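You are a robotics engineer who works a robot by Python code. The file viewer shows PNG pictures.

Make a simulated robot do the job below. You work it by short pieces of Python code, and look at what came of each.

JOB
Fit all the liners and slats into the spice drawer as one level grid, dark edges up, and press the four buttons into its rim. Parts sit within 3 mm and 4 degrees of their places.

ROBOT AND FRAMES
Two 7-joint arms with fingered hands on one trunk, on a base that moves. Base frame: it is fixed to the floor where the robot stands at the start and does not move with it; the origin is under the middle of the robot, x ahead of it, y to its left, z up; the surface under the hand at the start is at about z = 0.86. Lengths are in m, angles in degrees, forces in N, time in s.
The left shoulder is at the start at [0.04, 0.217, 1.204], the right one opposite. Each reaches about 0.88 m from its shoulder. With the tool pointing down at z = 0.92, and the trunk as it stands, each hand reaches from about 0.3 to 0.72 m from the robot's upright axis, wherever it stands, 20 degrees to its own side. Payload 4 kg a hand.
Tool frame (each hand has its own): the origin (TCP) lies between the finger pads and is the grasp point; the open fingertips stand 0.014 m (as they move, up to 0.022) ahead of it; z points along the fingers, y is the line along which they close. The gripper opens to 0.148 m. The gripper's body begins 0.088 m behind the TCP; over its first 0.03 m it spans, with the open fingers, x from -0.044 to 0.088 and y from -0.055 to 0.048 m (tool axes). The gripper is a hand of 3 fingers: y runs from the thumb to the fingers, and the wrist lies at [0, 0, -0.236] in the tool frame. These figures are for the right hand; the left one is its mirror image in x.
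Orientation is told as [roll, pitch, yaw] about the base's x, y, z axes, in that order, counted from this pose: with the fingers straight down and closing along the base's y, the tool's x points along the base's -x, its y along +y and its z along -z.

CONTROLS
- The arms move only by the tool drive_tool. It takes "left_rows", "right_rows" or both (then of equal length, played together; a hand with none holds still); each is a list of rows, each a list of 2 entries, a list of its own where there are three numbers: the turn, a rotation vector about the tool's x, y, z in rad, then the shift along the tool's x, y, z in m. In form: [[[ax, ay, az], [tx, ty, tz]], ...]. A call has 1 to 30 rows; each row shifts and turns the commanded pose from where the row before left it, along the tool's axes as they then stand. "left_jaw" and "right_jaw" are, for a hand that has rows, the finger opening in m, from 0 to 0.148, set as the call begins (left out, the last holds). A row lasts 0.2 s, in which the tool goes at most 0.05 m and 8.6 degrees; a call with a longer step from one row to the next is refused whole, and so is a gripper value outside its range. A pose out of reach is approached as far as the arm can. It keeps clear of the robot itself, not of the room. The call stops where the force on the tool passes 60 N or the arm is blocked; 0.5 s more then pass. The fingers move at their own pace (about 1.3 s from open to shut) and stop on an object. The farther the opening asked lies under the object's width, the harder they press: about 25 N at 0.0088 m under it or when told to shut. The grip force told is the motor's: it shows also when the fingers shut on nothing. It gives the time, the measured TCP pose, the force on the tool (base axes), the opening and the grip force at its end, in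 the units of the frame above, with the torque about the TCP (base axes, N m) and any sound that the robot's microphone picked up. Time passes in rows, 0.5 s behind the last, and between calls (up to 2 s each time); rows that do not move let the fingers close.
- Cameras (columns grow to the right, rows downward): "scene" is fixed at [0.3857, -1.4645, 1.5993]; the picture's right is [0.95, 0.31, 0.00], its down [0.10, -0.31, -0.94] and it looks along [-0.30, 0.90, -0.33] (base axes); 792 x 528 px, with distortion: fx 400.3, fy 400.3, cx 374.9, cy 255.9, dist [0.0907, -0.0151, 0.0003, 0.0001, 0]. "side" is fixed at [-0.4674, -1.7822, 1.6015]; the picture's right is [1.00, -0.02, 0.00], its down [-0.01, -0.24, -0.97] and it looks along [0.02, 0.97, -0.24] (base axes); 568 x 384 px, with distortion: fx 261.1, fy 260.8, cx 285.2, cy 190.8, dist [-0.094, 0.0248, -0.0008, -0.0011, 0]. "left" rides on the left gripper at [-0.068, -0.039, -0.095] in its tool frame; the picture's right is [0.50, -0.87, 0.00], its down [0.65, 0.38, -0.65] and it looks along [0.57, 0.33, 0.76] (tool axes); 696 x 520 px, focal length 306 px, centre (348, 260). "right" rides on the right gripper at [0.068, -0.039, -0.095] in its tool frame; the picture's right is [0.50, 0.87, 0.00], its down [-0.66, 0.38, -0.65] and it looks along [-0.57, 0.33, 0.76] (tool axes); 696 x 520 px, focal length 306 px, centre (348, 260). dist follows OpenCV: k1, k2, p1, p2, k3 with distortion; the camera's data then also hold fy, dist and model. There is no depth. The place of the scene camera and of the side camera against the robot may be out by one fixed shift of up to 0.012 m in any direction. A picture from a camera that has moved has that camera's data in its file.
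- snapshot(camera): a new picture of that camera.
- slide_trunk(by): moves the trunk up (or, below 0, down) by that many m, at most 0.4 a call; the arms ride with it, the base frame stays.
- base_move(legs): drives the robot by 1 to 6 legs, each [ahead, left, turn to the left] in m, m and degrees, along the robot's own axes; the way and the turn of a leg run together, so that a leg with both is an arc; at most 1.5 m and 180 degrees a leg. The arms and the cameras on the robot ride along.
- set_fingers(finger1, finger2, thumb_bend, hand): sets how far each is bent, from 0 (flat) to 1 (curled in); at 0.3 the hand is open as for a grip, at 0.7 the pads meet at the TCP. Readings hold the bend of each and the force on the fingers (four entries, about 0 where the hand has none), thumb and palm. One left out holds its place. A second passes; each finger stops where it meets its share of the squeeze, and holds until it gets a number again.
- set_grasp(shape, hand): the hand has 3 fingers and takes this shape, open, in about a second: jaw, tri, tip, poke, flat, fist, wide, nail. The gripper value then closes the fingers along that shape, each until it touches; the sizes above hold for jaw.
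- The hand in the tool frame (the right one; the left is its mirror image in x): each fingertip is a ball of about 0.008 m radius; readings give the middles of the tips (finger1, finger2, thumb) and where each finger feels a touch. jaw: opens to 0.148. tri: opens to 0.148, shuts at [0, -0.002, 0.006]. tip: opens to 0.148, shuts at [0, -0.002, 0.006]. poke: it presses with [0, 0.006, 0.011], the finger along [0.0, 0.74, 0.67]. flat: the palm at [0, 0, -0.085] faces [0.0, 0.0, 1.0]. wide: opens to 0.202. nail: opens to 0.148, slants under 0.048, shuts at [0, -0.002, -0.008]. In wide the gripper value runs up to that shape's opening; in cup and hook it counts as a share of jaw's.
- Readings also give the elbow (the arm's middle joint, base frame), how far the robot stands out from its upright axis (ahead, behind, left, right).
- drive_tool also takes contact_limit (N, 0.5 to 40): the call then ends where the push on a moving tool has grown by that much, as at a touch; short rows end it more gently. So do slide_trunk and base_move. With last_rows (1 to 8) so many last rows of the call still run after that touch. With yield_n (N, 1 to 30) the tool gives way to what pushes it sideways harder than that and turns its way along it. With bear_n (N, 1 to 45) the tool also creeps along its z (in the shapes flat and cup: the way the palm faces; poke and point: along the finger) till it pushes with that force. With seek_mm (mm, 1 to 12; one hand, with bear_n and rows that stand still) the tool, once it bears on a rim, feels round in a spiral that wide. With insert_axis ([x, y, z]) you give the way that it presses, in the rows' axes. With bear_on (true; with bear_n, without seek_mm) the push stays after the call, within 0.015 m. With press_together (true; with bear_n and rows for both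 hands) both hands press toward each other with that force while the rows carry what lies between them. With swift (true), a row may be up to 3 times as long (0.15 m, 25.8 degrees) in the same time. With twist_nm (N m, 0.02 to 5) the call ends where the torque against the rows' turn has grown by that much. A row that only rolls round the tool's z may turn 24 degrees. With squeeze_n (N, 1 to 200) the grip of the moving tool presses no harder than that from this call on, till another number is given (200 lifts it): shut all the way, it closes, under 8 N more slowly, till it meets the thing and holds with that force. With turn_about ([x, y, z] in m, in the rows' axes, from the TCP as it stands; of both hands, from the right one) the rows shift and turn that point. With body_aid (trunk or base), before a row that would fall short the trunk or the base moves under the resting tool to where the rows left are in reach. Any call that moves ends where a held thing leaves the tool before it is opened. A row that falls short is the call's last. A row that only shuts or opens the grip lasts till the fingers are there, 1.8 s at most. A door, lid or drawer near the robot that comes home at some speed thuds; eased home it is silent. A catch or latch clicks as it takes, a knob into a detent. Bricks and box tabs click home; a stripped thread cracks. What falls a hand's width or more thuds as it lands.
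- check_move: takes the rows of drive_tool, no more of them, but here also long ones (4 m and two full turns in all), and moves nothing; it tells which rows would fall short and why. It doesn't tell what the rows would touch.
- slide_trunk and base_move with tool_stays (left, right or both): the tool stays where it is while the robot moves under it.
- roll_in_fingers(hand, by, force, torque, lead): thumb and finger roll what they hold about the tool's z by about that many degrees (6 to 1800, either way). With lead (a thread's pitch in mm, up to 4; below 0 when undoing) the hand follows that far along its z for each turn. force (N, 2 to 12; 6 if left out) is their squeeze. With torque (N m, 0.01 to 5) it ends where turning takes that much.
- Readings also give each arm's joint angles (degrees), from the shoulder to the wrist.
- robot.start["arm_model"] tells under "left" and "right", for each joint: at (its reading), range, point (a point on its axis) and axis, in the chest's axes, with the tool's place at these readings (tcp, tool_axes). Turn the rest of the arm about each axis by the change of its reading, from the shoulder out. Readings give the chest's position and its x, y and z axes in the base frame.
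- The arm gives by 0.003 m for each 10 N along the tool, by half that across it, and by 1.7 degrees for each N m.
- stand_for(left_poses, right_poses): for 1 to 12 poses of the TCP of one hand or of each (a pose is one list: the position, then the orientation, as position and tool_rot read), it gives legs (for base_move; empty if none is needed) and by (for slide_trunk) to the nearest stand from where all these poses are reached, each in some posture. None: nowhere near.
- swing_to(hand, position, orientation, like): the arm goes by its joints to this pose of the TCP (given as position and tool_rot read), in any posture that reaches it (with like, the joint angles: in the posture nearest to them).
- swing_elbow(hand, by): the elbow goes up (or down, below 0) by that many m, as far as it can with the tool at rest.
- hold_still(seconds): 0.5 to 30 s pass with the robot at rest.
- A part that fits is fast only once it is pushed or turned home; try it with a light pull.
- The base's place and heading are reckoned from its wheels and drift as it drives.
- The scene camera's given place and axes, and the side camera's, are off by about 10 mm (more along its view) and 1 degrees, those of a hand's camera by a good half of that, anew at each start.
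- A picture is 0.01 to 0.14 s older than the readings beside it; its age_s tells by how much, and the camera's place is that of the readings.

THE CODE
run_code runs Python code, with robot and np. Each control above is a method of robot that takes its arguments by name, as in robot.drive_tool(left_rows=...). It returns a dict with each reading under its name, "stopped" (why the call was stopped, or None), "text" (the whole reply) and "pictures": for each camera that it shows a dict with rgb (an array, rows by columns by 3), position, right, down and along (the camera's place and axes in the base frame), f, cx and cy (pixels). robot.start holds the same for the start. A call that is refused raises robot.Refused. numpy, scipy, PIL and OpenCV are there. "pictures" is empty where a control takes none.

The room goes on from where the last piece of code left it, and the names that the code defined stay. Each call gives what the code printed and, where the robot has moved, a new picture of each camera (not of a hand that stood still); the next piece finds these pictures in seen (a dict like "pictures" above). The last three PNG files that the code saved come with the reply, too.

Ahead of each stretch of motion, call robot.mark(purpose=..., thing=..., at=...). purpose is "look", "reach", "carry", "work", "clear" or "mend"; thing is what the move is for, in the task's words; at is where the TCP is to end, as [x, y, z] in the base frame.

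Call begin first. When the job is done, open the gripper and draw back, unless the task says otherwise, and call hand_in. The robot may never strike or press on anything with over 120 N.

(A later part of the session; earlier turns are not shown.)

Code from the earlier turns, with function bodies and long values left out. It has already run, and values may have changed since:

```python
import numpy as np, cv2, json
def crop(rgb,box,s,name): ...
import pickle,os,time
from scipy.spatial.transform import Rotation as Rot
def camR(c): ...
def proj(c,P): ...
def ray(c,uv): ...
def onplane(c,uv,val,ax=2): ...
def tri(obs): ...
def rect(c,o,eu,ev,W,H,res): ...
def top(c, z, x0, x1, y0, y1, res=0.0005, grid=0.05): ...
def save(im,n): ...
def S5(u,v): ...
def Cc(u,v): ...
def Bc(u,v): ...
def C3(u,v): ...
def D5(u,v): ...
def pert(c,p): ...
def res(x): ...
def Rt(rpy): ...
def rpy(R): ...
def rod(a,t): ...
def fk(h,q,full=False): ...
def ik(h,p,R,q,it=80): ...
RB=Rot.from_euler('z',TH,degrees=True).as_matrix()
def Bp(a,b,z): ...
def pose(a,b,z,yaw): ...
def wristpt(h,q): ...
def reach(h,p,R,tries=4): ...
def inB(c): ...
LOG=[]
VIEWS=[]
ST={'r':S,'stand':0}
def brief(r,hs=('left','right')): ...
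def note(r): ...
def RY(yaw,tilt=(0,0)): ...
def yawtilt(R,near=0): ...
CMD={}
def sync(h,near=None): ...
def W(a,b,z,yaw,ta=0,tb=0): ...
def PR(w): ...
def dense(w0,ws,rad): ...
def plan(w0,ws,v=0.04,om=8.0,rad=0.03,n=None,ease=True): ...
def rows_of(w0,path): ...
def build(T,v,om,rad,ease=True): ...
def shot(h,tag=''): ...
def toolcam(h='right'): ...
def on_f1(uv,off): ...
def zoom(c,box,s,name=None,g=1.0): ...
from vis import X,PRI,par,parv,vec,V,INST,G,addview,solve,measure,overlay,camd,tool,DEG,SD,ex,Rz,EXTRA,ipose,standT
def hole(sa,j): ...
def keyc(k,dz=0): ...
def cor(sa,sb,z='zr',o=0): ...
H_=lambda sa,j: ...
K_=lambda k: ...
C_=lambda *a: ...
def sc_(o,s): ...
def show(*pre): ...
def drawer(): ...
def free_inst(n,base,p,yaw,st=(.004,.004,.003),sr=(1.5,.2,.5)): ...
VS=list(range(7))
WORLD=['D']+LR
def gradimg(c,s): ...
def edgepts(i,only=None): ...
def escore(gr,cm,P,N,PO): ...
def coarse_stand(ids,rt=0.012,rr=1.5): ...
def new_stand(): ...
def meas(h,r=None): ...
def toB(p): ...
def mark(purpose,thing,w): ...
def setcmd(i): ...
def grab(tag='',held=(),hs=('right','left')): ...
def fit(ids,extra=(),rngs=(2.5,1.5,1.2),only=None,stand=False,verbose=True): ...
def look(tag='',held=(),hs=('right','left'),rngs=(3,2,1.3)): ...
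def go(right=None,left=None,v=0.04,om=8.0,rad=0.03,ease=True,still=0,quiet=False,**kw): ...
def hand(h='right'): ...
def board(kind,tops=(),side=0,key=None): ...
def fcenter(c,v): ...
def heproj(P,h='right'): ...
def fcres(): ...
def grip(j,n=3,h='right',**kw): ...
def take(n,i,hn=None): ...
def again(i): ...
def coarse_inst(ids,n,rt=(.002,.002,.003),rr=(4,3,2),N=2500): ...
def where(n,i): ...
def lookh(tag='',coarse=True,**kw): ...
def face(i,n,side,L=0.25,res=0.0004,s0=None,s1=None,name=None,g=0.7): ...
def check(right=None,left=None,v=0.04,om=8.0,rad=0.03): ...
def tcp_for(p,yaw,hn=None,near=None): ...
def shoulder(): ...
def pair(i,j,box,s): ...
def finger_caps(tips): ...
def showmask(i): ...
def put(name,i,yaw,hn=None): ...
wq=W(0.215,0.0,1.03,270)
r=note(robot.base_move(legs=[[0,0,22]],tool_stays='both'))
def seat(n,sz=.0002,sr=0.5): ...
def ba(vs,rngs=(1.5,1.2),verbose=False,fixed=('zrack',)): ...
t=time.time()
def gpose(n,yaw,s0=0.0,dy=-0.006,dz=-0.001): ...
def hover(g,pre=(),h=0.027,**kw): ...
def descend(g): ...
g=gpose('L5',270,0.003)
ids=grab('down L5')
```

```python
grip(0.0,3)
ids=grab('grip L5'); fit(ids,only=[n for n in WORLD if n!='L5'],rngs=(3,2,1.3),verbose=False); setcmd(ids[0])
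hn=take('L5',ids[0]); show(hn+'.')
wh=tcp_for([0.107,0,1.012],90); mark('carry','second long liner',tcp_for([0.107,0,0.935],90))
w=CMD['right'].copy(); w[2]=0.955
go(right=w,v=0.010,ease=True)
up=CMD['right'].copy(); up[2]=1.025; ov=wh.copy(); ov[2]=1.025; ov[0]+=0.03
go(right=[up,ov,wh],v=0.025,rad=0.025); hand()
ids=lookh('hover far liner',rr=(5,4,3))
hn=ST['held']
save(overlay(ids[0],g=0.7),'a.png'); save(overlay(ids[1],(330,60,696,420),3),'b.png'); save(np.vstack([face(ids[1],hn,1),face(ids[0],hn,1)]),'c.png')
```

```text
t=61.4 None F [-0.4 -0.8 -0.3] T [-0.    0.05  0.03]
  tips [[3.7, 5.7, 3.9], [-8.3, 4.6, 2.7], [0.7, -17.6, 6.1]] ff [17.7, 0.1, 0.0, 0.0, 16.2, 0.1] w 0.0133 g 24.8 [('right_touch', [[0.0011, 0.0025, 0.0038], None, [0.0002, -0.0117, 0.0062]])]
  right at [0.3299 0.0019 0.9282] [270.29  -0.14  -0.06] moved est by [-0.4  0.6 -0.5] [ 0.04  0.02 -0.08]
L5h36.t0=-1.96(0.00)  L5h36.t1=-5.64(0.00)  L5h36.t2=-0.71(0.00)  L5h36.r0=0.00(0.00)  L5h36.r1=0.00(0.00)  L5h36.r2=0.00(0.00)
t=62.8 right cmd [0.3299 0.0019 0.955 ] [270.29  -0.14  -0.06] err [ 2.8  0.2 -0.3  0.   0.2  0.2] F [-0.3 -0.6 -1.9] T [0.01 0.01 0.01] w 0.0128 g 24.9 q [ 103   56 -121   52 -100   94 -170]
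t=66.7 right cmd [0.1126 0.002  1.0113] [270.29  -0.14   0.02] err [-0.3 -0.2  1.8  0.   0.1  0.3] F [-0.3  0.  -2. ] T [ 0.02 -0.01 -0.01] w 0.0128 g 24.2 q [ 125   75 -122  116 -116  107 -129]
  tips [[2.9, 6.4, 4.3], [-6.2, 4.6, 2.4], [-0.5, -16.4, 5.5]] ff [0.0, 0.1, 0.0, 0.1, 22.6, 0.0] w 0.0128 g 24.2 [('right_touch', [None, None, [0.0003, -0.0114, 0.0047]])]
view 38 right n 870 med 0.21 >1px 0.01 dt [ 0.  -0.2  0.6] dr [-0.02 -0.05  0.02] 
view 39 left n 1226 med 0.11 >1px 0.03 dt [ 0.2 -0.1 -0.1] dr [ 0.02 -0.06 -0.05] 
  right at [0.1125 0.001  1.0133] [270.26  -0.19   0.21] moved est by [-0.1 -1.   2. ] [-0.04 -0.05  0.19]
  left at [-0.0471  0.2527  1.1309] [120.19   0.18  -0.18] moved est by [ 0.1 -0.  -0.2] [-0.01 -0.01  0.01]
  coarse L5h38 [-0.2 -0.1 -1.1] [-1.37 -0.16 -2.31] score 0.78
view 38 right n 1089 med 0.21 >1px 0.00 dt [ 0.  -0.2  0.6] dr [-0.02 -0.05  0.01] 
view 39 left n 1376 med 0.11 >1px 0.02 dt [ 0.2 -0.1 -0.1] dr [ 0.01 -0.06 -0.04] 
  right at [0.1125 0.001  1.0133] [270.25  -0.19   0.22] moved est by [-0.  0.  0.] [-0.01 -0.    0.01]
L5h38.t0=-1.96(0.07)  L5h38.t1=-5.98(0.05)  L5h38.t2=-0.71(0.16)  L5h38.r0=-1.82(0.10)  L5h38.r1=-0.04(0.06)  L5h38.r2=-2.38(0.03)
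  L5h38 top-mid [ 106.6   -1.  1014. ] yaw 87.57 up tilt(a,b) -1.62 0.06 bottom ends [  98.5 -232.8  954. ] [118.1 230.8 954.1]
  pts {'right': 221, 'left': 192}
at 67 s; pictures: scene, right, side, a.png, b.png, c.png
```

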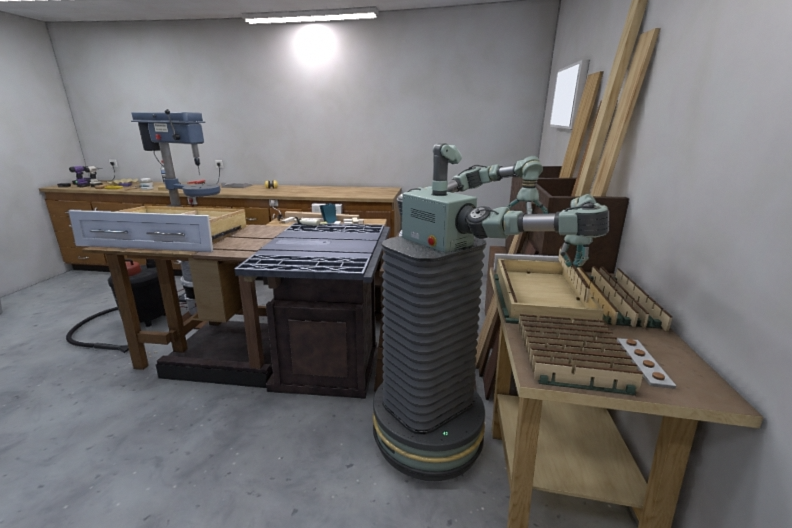

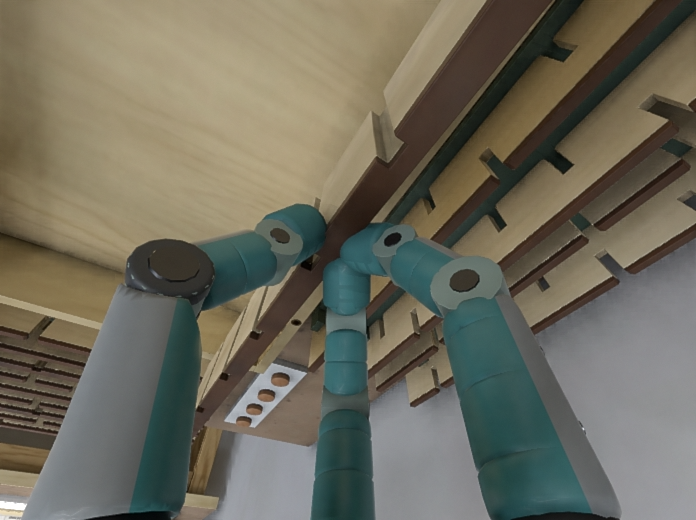

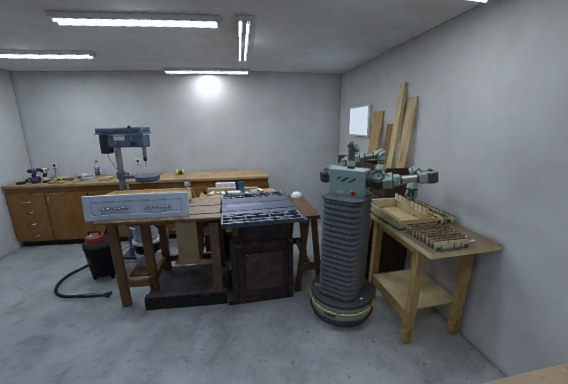

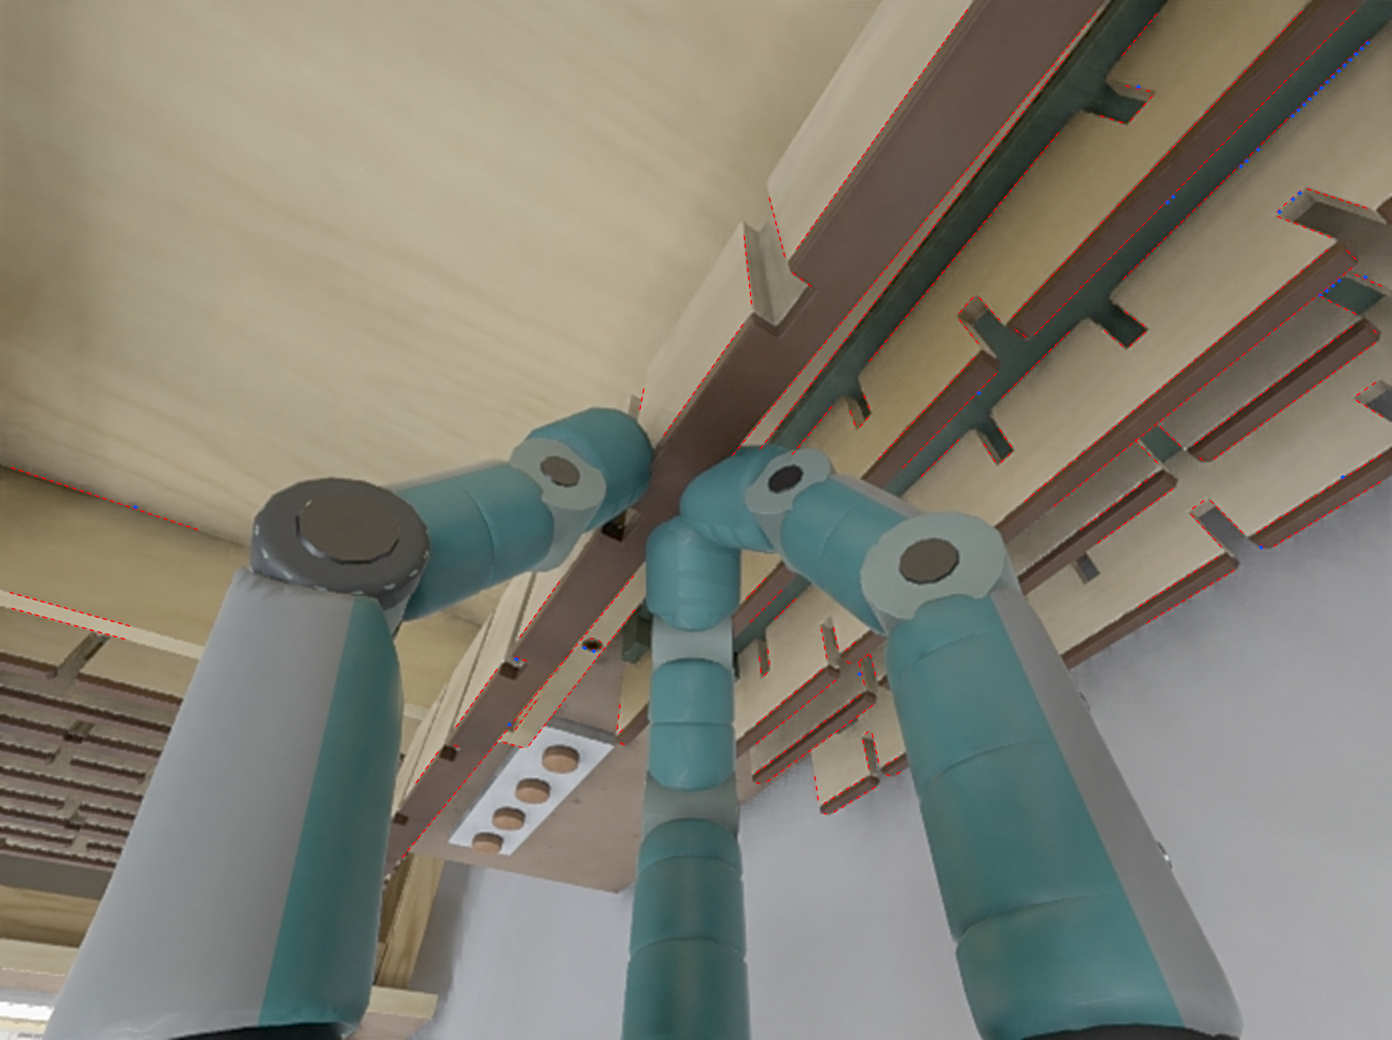

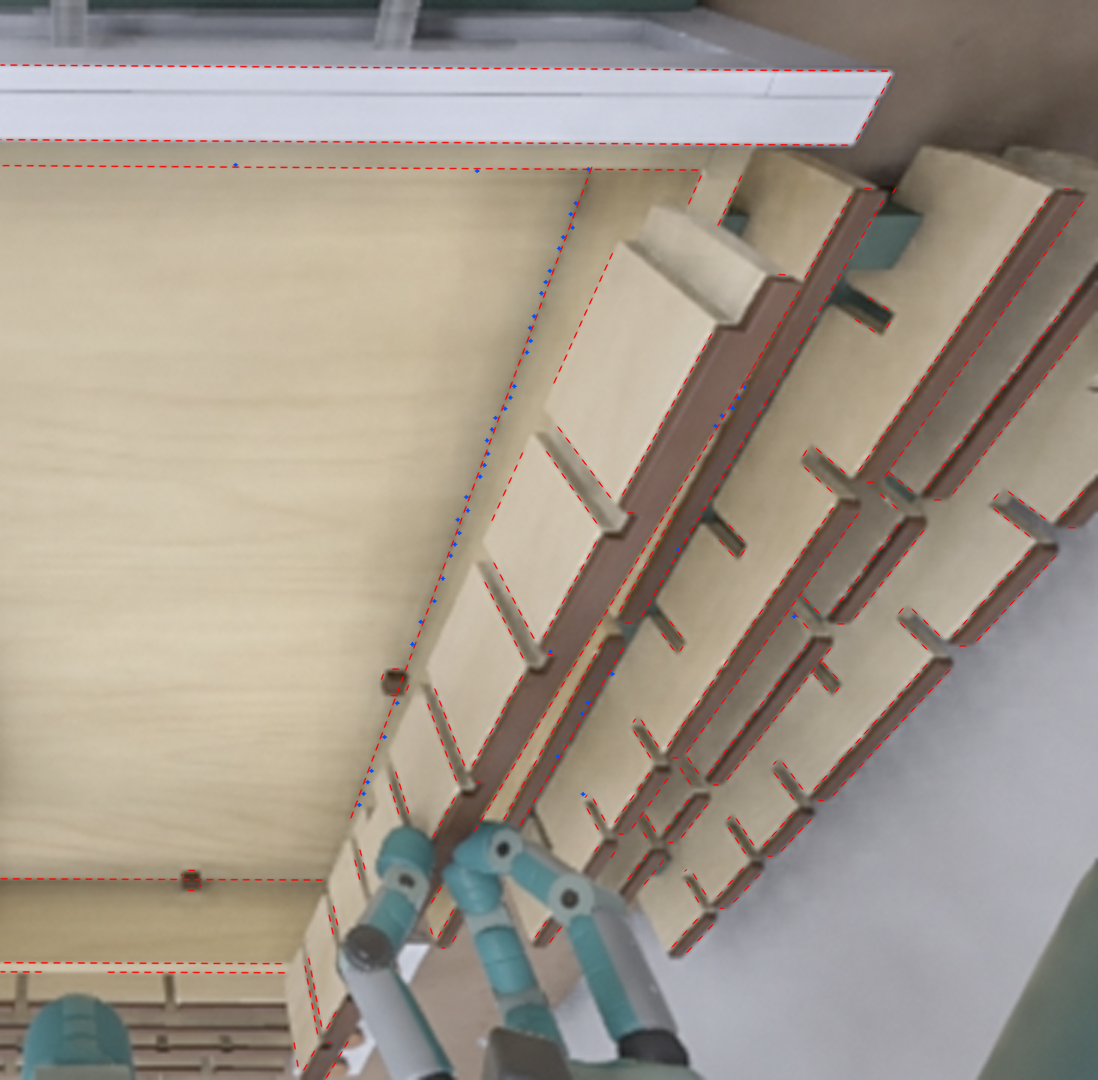

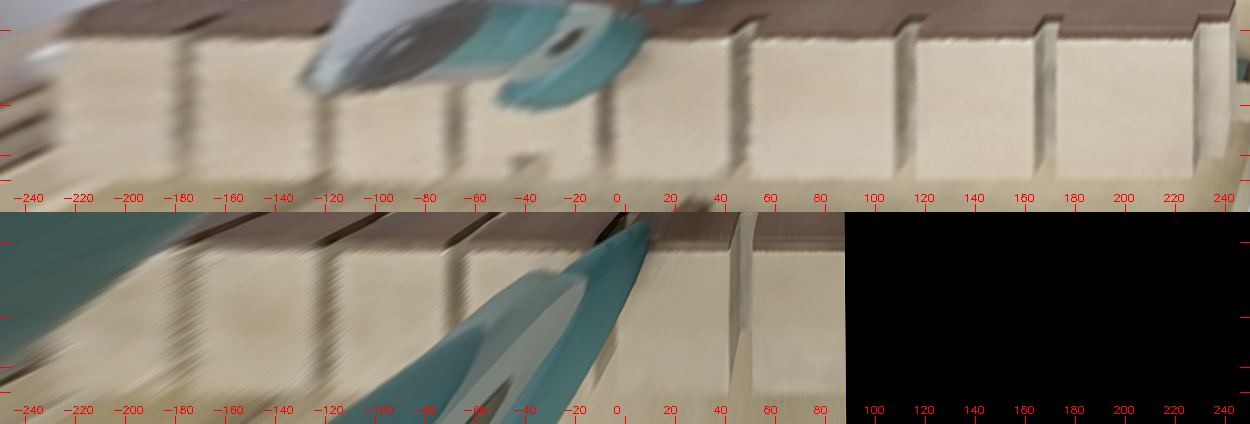

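```python
go(right=tcp_for([0.107,0,1.002],90),v=0.004,om=1.0)
ids=lookh('square far liner',rr=(2,2,1.5)); hand()
```

```text
t=68.0 right cmd [0.1129 0.0022 1.0011] [272.67  -0.21   1.83] err [-1.3  2.2 -1.8 -0.3  0.2 -0.2] F [ 0.2 -0.1 -2.2] T [ 0.05  0.02 -0.02] w 0.0128 g 25.1 q [ 122   75 -122  115 -114  104 -131]
view 40 right n 857 med 0.22 >1px 0.01 dt [-1.6 -0.2  0.1] dr [-0.06 -0.02 -0.01] 
view 41 left n 1158 med 0.11 >1px 0.01 dt [ 0.2 -0.2 -0.1] dr [ 0.02 -0.06 -0.05] 
  right at [0.1126 0.0044 0.9997] [272.46  -0.07   1.55] moved est by [-0.2  2.2 -1.4] [-0.21  0.14 -0.28]
  left at [-0.0472  0.2529  1.1309] [120.2    0.17  -0.18] moved est by [-0.1  0.2 -0. ] [ 0.01 -0.01  0.  ]
  coarse L5h40 [-0.1 -0.2 -0.6] [-0.1  -0.22 -0.12] score 0.78
view 40 right n 1099 med 0.21 >1px 0.00 dt [-1.6 -0.1  0. ] dr [-0.1  -0.01 -0.05] 
view 41 left n 1325 med 0.11 >1px 0.00 dt [ 0.1 -0.2 -0.1] dr [ 0.02 -0.07 -0.04] 
  right at [0.1127 0.0046 0.9997] [272.43  -0.1    1.56] moved est by [ 0.   0.2 -0. ] [-0.04 -0.03  0.01]
L5h40.t0=-1.84(0.08)  L5h40.t1=-5.95(0.05)  L5h40.t2=-0.71(0.14)  L5h40.r0=-1.80(0.10)  L5h40.r1=-0.12(0.05)  L5h40.r2=-2.53(0.03)
  L5h40 top-mid [ 106.8    2.5 1000.6] yaw 89.60 up tilt(a,b) -0.25 -0.19 bottom ends [ 105.5 -229.3  939.8] [108.7 234.7 941.3]
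  pts {'right': 220, 'left': 178}
  tips [[2.9, 6.4, 4.3], [-6.2, 4.6, 2.4], [-0.5, -16.4, 5.5]] ff [0.0, 0.0, 0.0, 0.1, 22.5, 0.0] w 0.0128 g 25.1 [('right_touch', [None, None, [0.0004, -0.0118, 0.0055]])]
at 68 s; pictures: scene, right, side
```

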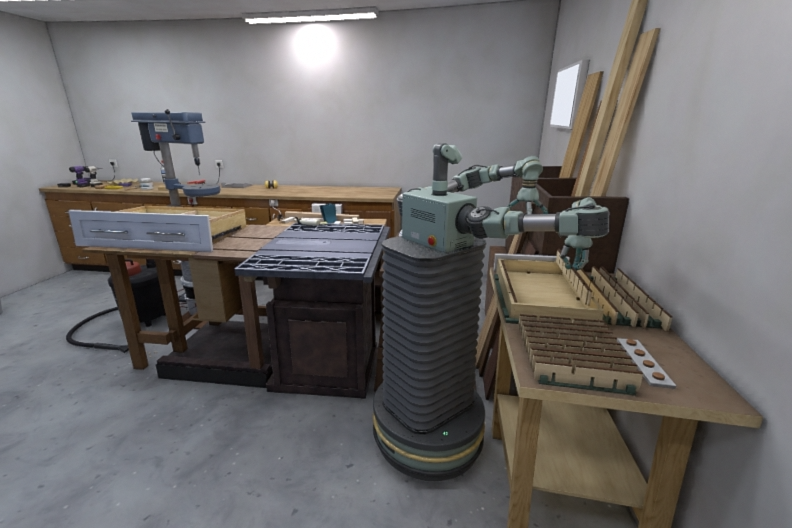

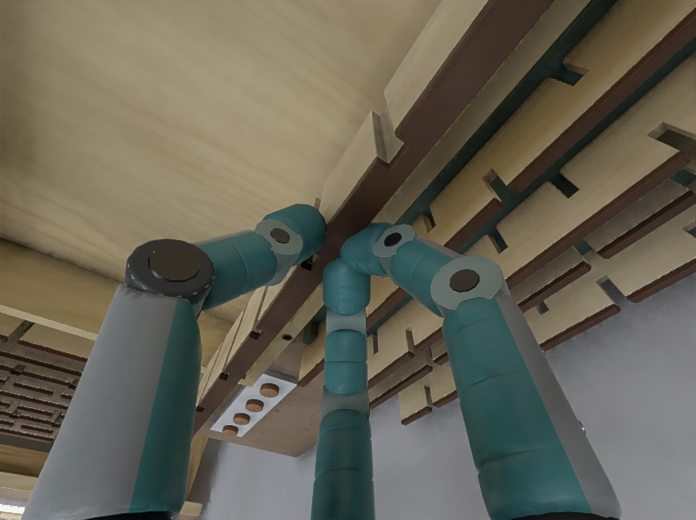

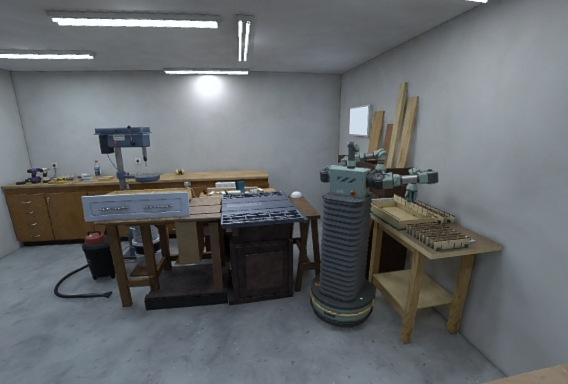

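```python
def fkw(i):
    c=V[i]; lg=[l for l in LOG if l['right_joint angles']==c['q'] and np.allclose(l['right_position'],c['tcp'])][-1]
    same=[l for l in LOG if abs(l['robot x, y, heading'][2]-lg['robot x, y, heading'][2])<2]
    A=np.mean([l['chest axes'] for l in same],0).T; u,_,vt=np.linalg.svd(A); A=u@vt; p0=np.mean([l['chest position'] for l in same],0)
    p,R,ps,axs=fk('right',np.array(c['q']),True); Rs,ts=standT(c['stand']); M=Rs@RB.T
    return M@(p0+A@p)+ts,M@A@R,(M@(p0[:,None]+A@ps.T)).T+ts,axs@(M@A).T
rv=lambda A,Bm:Rot.from_matrix(A@Bm.T).as_rotvec()/DEG
prev=None
for i in sorted(V):
    c=V[i]
    if c['hand']!='right' or i<8: continue
    p,R=tool(i); pf,Rf,_,_=fkw(i); pc,Rc=PR(c['cmd'])
    print(i,c['tag'][:14].ljust(14),'vis-fk',((p-pf)*1e3).round(1),rv(R,Rf).round(2),'| vis-cmd',((p-pc)*1e3).round(1),rv(R,Rc).round(2),'| dq',(np.array(c['q'])-prev).round(1) if prev is not None else '')
    prev=np.array(c['q'])
```

```text
8 turned         vis-fk [ 3.3  1.7 -3. ] [-0.02  0.2   0.03] | vis-cmd [ 2.5  5.5 -0.1] [ 0.05 -0.04  0.86] | dq 
10 hover L2       vis-fk [ 3.3  1.7 -3.9] [-0.11  0.29  0.02] | vis-cmd [-0.7  2.9 -0.3] [0.04 0.26 0.31] | dq [-12.5 -20.9   0.9 -26.6   3.  -11.  -15.5]
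12 down L2        vis-fk [ 3.1  2.2 -4. ] [-0.08  0.3   0.04] | vis-cmd [ 1.2 -0.8  1.6] [ 0.15 -0.18  0.23] | dq [-2.9  0.5  0.5  0.1 -0.6 -3.2  1.4]
14 grip L2        vis-fk [ 3.8  2.3 -3.9] [-0.07  0.21  0.15] | vis-cmd [ 1.1 -0.7 -0.3] [-0.33 -0.15 -0.19] | dq [-0.2 -0.4 -0.3 -0.6 -0.1  0.1  0.3]
16 lift L2        vis-fk [ 3.   2.5 -4.1] [-0.13  0.33  0.1 ] | vis-cmd [-0.7  0.7  0.4] [ 0.05 -0.02  0.11] | dq [ 3.   0.2 -0.4  0.7  0.3  2.7 -1. ]
18 hover near lin vis-fk [ 2.7  2.  -2.1] [-0.13  0.17  0.03] | vis-cmd [-0.7 -1.9 -1.1] [-0.13  0.1   0.05] | dq [ 2.6  3.3 14.  77.1 -2.9 11.  68.8]
20 entering near  vis-fk [ 2.8  2.1 -2.2] [-0.08  0.17 -0.07] | vis-cmd [-0.1  0.5  1.5] [0.35 0.04 0.06] | dq [-2.8 -0.3 -2.5  0.2 -4.1 -1.2  0.9]
22 near liner dow vis-fk [ 2.7  1.9 -2. ] [-0.09  0.24 -0.05] | vis-cmd [ 0.3 -0.5 -0.1] [-0.34  0.01  0.15] | dq [-6.3 -0.3 -6.2 -0.4 -9.5 -2.5  1.4]
24 before push ne vis-fk [ 2.2  2.  -2.9] [-0.11  0.21  0.01] | vis-cmd [0.6 0.1 1.2] [ 0.11 -0.27  0.32] | dq [  6.5   8.4   0.4 -13.9   8.8  -3.5 -21. ]
26 pushed near    vis-fk [ 3.2  0.3 -3.5] [-0.24  0.25 -0.  ] | vis-cmd [ 0.1 -2.2  0.8] [-0.07  0.07  0.09] | dq [-12.8  -2.5  -4.4   4.4 -13.8  -4.9  11.1]
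28 toward L5      vis-fk [ 3.6  0.9 -3.9] [-0.18  0.17  0.07] | vis-cmd [-1.7 -0.9 -0.8] [ 0.02 -0.04 -0.23] | dq [  27.5   -8.8  -15.7  -63.6   35.5   -0.5 -240.6]
30 turned 2       vis-fk [ 3.   2.6 -1.5] [-0.15  0.12  0.01] | vis-cmd [ 0.6  3.5 -0.5] [-0.05 -0.08  0.52] | dq [ 15.1  35.1  -8.7  22.3 -12.4   7.5   6.8]
32 hover L5       vis-fk [ 3.3  2.2 -2.3] [-0.31  0.01  0.03] | vis-cmd [0.3 0.9 0.3] [-0.03 -0.12 -0.18] | dq [-21.4 -14.3   3.4 -40.5  13.3 -12.2 -21.3]
34 down L5        vis-fk [ 3.5  2.1 -2. ] [-0.23  0.16 -0.16] | vis-cmd [ 0.1 -1.6  0.7] [-0.16  0.02  0.25] | dq [-3.6  0.2  1.1 -0.1  1.  -3.4  0.7]
36 grip L5        vis-fk [ 3.4  3.4 -2.2] [-0.22  0.03 -0.01] | vis-cmd [-0.4  0.6 -0.5] [ 0.02 -0.08  0.04] | dq [0.  0.1 0.  0.1 0.  0.  0.1]
38 hover far line vis-fk [ 3.1  2.8 -0.4] [-0.24  0.01 -0.03] | vis-cmd [-0.1 -1.   2. ] [-0.05  0.19 -0.05] | dq [ 25.4  19.2  -2.2  64.7 -16.9  15.9  39.5]
40 square far lin vis-fk [ 3.1  2.6 -0.8] [-0.3   0.06 -0.06] | vis-cmd [-0.2  2.4 -1.4] [ 0.1  -0.28 -0.25] | dq [-2.4 -0.5 -0.1 -1.1  1.4 -2.8 -1.6]
at 68 s; pictures: none, as the robot has not moved
```

```python
MOVES=[]
_go=go
def go(right=None,left=None,v=0.04,om=8.0,rad=0.03,ease=True,**kw):
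    rec=None
    if right is not None:
        P=build(dict(right=right,left=left),v,om,rad,ease)['right']
        rec=dict(w0=CMD['right'].copy(),path=P,r0={k:x for k,x in ST['r'].items() if k!='pictures'},v0=len(VIEWS),stand=ST['stand'])
    r=_go(right,left,v,om,rad,ease,**kw)
    if rec: rec.update(r1=LOG[-1],stopped=r['stopped']); MOVES.append(rec)
    return r
w1=tcp_for([0.107,0.0,0.998],90); w2=tcp_for([0.107,0.0,0.984],90)
go(right=[w1,w2],v=0.0025,rad=0.001,contact_limit=3,still=1)
ids=lookh('enter far liner',rr=(2,2,1.5))
```

```text
t=70.1 right cmd [0.1128 0.0021 0.9831] [272.82  -0.3    1.81] err [ 0.6 -0.5 -0.6 -0.   0.2  0.4] F [-0.5 -0.  -1.9] T [ 0.01 -0.    0.02] w 0.0128 g 24.7 q [ 120   75 -122  115 -114  102 -131]
view 42 right n 903 med 0.24 >1px 0.01 dt [-0.5 -0.3  1.2] dr [-0.09 -0.08 -0.  ] 
view 43 left n 1221 med 0.11 >1px 0.01 dt [ 0.2 -0.1 -0.1] dr [ 0.02 -0.06 -0.05] 
  right at [0.1132 0.0015 0.9835] [272.94  -0.17   2.13] moved est by [ 0.3 -0.6  0.4] [0.12 0.13 0.32]
  left at [-0.0471  0.2528  1.1309] [120.2    0.17  -0.18] moved est by [ 0.1 -0.1  0. ] [0.   0.01 0.01]
  coarse L5h42 [-0.1 -0.1 -0.5] [-0.15  0.21  0.01] score 0.81
view 42 right n 1116 med 0.22 >1px 0.01 dt [-0.4 -0.2  1.2] dr [-0.11 -0.07 -0.03] 
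view 43 left n 1374 med 0.11 >1px 0.00 dt [ 0.1 -0.2 -0.2] dr [ 0.02 -0.07 -0.04] 
  right at [0.1132 0.0016 0.9835] [272.91  -0.19   2.14] moved est by [ 0.   0.1 -0. ] [-0.03 -0.02  0.01]
L5h42.t0=-1.83(0.08)  L5h42.t1=-5.94(0.06)  L5h42.t2=-0.67(0.18)  L5h42.r0=-1.78(0.12)  L5h42.r1=-0.14(0.06)  L5h42.r2=-2.38(0.03)
  L5h42 top-mid [107.4  -0.5 984.4] yaw 90.23 up tilt(a,b) 0.35 -0.14 bottom ends [ 107.9 -232.4  923.9] [106.1 231.6 925. ]
  pts {'right': 218, 'left': 164}
at 70 s; pictures: scene, right, side
```

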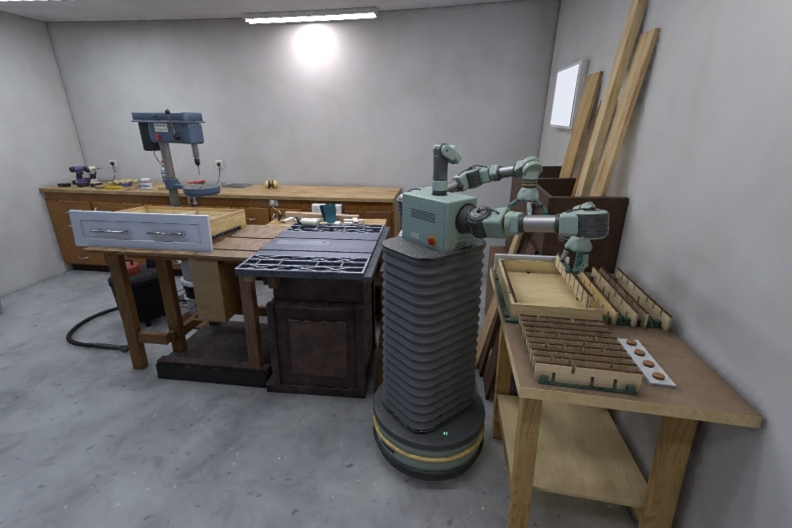

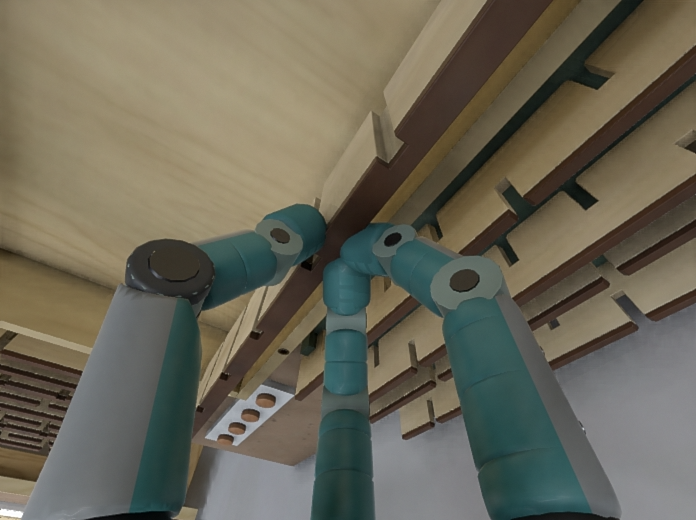

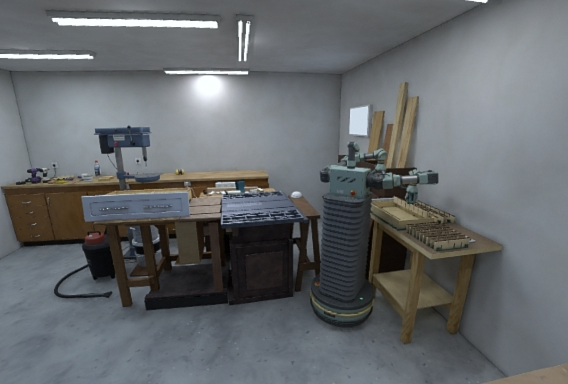

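```python
w=CMD['right'].copy(); w[1]+=0.0003; w[2]-=0.9844-0.9348
go(right=w,v=0.004,contact_limit=4,still=2); hand()
ids=lookh('far liner down',rr=(2,2,1.5))
```

```text
t=72.7 right cmd [0.1132 0.0019 0.9339] [272.91  -0.19   2.14] err [ 1.2  1.6 19.7  0.  -0.1  0.1] F [-1.8  5.6 -8.3] T [-0.01  0.   -0.06] w 0.0128 g 25.3 q [ 115   75 -123  115 -115   96 -128]
  STOP: stopped in row 10 (right hand): the force on the tool changed by as much as was asked; the commanded pose now lies on the row's line, as far along as the tool got
   ["stopped in row 10 (right hand): the force on the tool changed by as much as was asked; the commanded pose now lies on the row's line, as far along as the tool got"]
  tips [[3.0, 4.9, 4.4], [-7.8, 5.4, 2.2], [-0.5, -16.4, 5.5]] ff [0.1, 0.1, 0.1, 0.0, 23.1, 0.0] w 0.0128 g 25.3 [('right_touch', [None, None, [0.0005, -0.0124, 0.0055]])]
view 44 right n 737 med 0.30 >1px 0.01 dt [-1.6  0.8  0.8] dr [-0.01 -0.03  0.04] 
view 45 left n 1237 med 0.12 >1px 0.00 dt [1.3 0.1 0.1] dr [ 0.02 -0.   -0.05] 
  right at [0.1125 0.0031 0.9537] [272.93  -0.29   2.17] moved est by [-1.9 -0.5  0.1] [ 0.02 -0.02 -0.02]
  left at [-0.0465  0.2533  1.1304] [120.21   0.14  -0.14] moved est by [ 0.6  0.5 -0.5] [ 0.01 -0.04  0.04]
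  coarse L5h44 [ 0.3  0.1 -0.7] [0.07 4.44 0.44] score 0.70
view 44 right n 984 med 0.28 >1px 0.01 dt [-1.5  0.9  0.7] dr [-0.04 -0.02  0.02] 
view 45 left n 1375 med 0.12 >1px 0.00 dt [1.2 0.  0.1] dr [ 0.02 -0.01 -0.05] 
  right at [0.1125 0.0032 0.9536] [272.91  -0.32   2.18] moved est by [ 0.   0.1 -0.1] [-0.02 -0.03  0.01]
L5h44.t0=-1.16(0.07)  L5h44.t1=-6.15(0.05)  L5h44.t2=-0.76(0.16)  L5h44.r0=-1.69(0.15)  L5h44.r1=4.46(0.07)  L5h44.r2=-2.06(0.03)
  L5h44 top-mid [106.5   1.7 954.6] yaw 90.66 up tilt(a,b) 0.35 4.58 bottom ends [ 108.8 -234.3  913.4] [103.4 228.1 876.3]
  pts {'right': 218, 'left': 136}
at 73 s; pictures: scene, right, side
```

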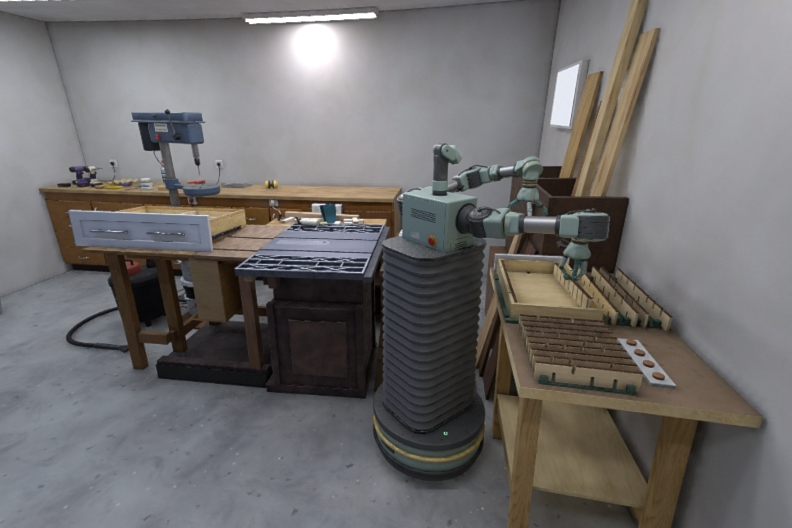

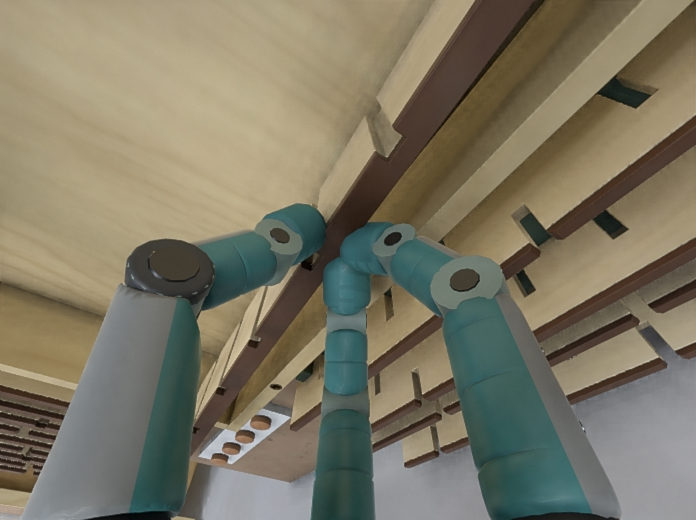

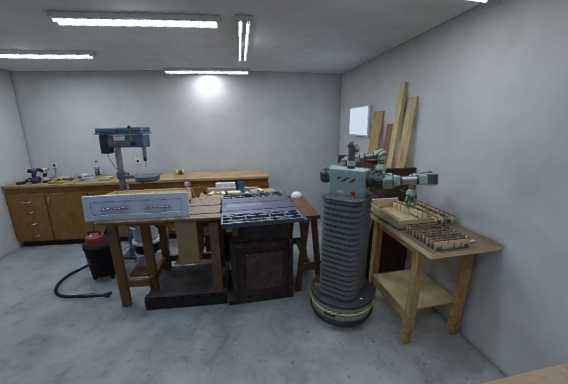

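```python
w=CMD['right'].copy(); w1=w.copy(); w1[1]+=0.0005; w1[2]-=0.004; w2=w.copy(); w2[1]-=0.0003; w2[2]-=0.011; w3=w.copy(); w3[1]-=0.0012; w3[2]=0.9338
mark('mend','second long liner',w3)
go(right=[w1,w2,w3],v=0.002,rad=0.001,contact_limit=22,still=2); hand()
ids=lookh('far liner levered',rr=(2,5,1.5))
save(overlay(ids[0],g=0.7),'a.png'); save(overlay(ids[1],(330,60,696,420),3),'b.png')
```

```text
t=75.2 right cmd [0.1125 0.002  0.9338] [272.91  -0.32   2.18] err [-0.1  1.6 18.   0.1  0.   0.3] F [-4.5  2.7  0.9] T [-0.02  0.02  0.  ] w 0.0135 g 24.8 q [ 114   75 -122  114 -115   96 -128]
  STOP: stopped in row 10 (right hand): the force on the tool changed by as much as was asked; the commanded pose now lies on the row's line, as far along as the tool got
   ["stopped in row 10 (right hand): the force on the tool changed by as much as was asked; the commanded pose now lies on the row's line, as far along as the tool got"]
  tips [[3.0, 4.9, 4.4], [-7.8, 5.4, 2.2], [0.5, -15.5, 4.7]] ff [0.1, 0.1, 0.0, 0.1, 27.8, 0.1] w 0.0135 g 24.8 [('right_touch', [None, None, [-0.0003, -0.0119, 0.0059]])]
view 46 right n 778 med 0.26 >1px 0.01 dt [ 0.5 -0.8  1.2] dr [-0.04 -0.06 -0.05] 
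view 47 left n 1247 med 0.11 >1px 0.01 dt [ 1.6  0.1 -0. ] dr [ 0.02  0.02 -0.06] 
  right at [0.1125 0.0032 0.9523] [272.99  -0.26   2.43] moved est by [ 0.  -0.4  0.5] [-0.02  0.03 -0.07]
  left at [-0.0466  0.2529  1.1303] [120.19   0.15  -0.13] moved est by [-0.1 -0.4 -0.1] [-0.02  0.02  0.01]
  coarse L5h46 [-0.4 -0.3  0. ] [-0.02  0.02 -0.06] score 0.72
view 46 right n 974 med 0.27 >1px 0.00 dt [ 0.5 -0.8  1.2] dr [-0.05 -0.06 -0.07] 
view 47 left n 1379 med 0.12 >1px 0.00 dt [ 1.5  0.  -0.1] dr [ 0.02  0.   -0.05] 
  right at [0.1125 0.0033 0.9523] [272.97  -0.28   2.43] moved est by [ 0.   0.1 -0. ] [-0.02 -0.01 -0.  ]
L5h46.t0=-1.38(0.07)  L5h46.t1=-6.27(0.05)  L5h46.t2=-2.14(0.15)  L5h46.r0=-2.03(0.17)  L5h46.r1=4.53(0.07)  L5h46.r2=-2.14(0.03)
  L5h46 top-mid [106.4   1.6 954.7] yaw 90.64 up tilt(a,b) 0.25 4.60 bottom ends [ 108.8 -234.4  913.5] [103.6 228.  876.2]
  pts {'right': 214, 'left': 136}
at 75 s; pictures: scene, side, a.png, b.png
```

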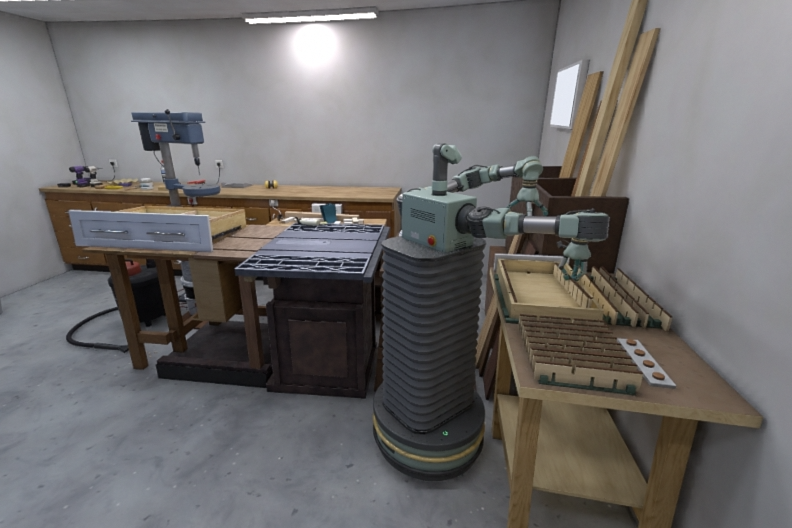

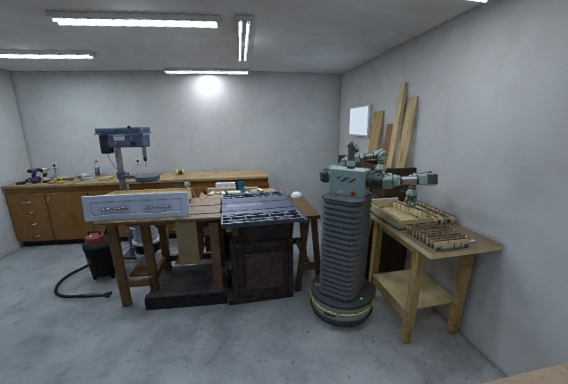

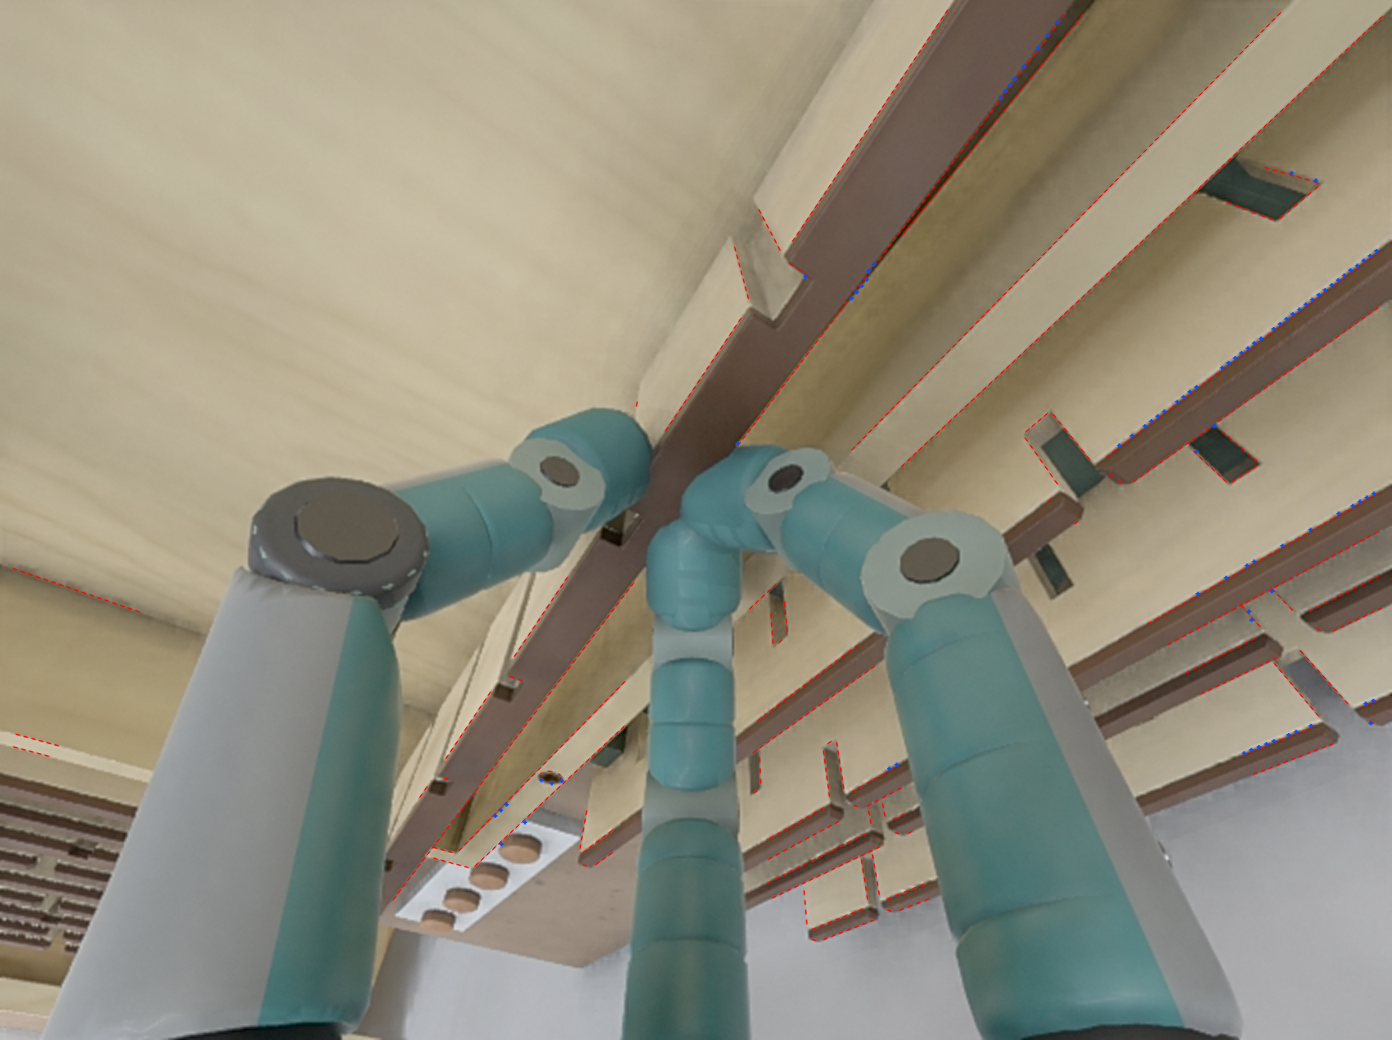

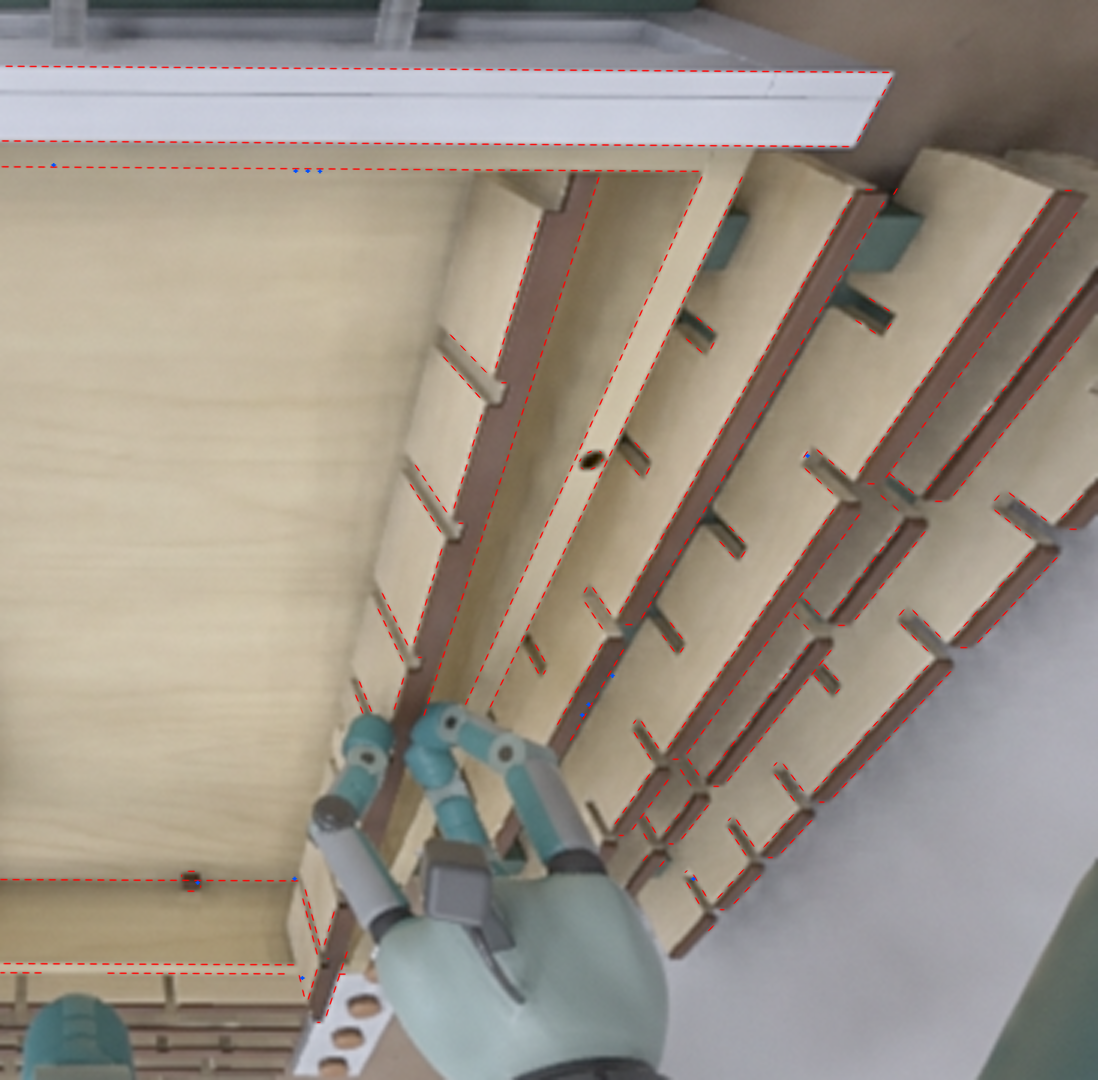

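```python
pL,RL=ipose(ST['held'],46); put('L5w',46,90); X['L5w.r1']=4.6*DEG; PRI['L5w.r1']=(4.6*DEG,2*DEG); print(ipose('L5w',46)[1][:,0],RL[:,0])
q=pL+RL[:,0]*(-0.200); g=W(q[0]+0.0058,q[1],q[2]-0.002,270.6); print(g)
a=CMD['right'].copy(); a[2]+=0.02; hv=g.copy(); hv[2]+=0.022
check(right=[a,hv,g,g-[0,0,0.036,0,0,0]])
grip(0.032,1)
mark('mend','second long liner',g)
go(right=[a,hv],v=0.03,rad=0.012); hand()
ids=look('over wedged end'); fit(ids,extra=['L5w'],rngs=(2,1.3)); where('L5w',ids[0])
save(overlay(ids[0],g=0.7),'a.png')
```

```text
[-0.0112  0.9967 -0.0802] [-0.0112  0.9967 -0.0803]
[  0.1145  -0.1977   0.9687 270.6      0.       0.    ]
every row is in reach
t=77.3 None F [0.4 0.4 0.2] T [ 0.03 -0.01 -0.02]
  tips [[20.6, 12.1, 5.7], [-19.9, 12.0, 4.7], [-0.3, -23.8, 6.3]] ff [0.0, 0.0, 0.1, 0.1, 0.0, 0.0] w 0.0329 g 0.1 []
t=79.9 right cmd [ 0.1145 -0.1977  0.9907] [270.6   0.    0. ] err [ 1.2 -1.  -1.3  0.2  0.  -0.2] F [-0.2 -0.2  0.1] T [ 0.01  0.03 -0.01] w 0.0329 g 0.1 q [ 111  108 -100  118 -136  127 -168]
  tips [[20.6, 12.1, 5.7], [-20.1, 12.0, 5.9], [-0.3, -23.8, 6.3]] ff [0.0, 0.0, 0.0, 0.1, 0.0, 0.1] w 0.0329 g 0.1 []
view 48 right n 952 med 0.36 >1px 0.04 dt [-1.4  0.8 -0.9] dr [-0.04  0.01 -0.1 ] 
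view 49 left n 1583 med 0.11 >1px 0.01 dt [0.6 0.5 0.2] dr [ 0.05 -0.05 -0.13] 
  right at [ 0.1152 -0.1986  0.9888] [270.85  -0.06  -0.19] moved est by [ 0.7 -0.9 -1.9] [ 0.25 -0.06 -0.19]
  left at [-0.0473  0.2528  1.1307] [120.21   0.17  -0.19] moved est by [-0.7 -0.1  0.4] [ 0.02  0.02 -0.07]
view 48 right n 951 med 0.35 >1px 0.03 dt [-1.6  0.6 -0.9] dr [ 0.07  0.01 -0.09] 
view 49 left n 1583 med 0.11 >1px 0.01 dt [0.7 0.5 0.2] dr [ 0.05 -0.04 -0.14] 
  L5w top-mid [106.7   1.3 954.2] yaw 90.54 up tilt(a,b) 0.16 4.65 bottom ends [ 108.7 -234.8  913.2] [104.3 227.7 875.6]
at 80 s; pictures: scene, right, side, a.png
```

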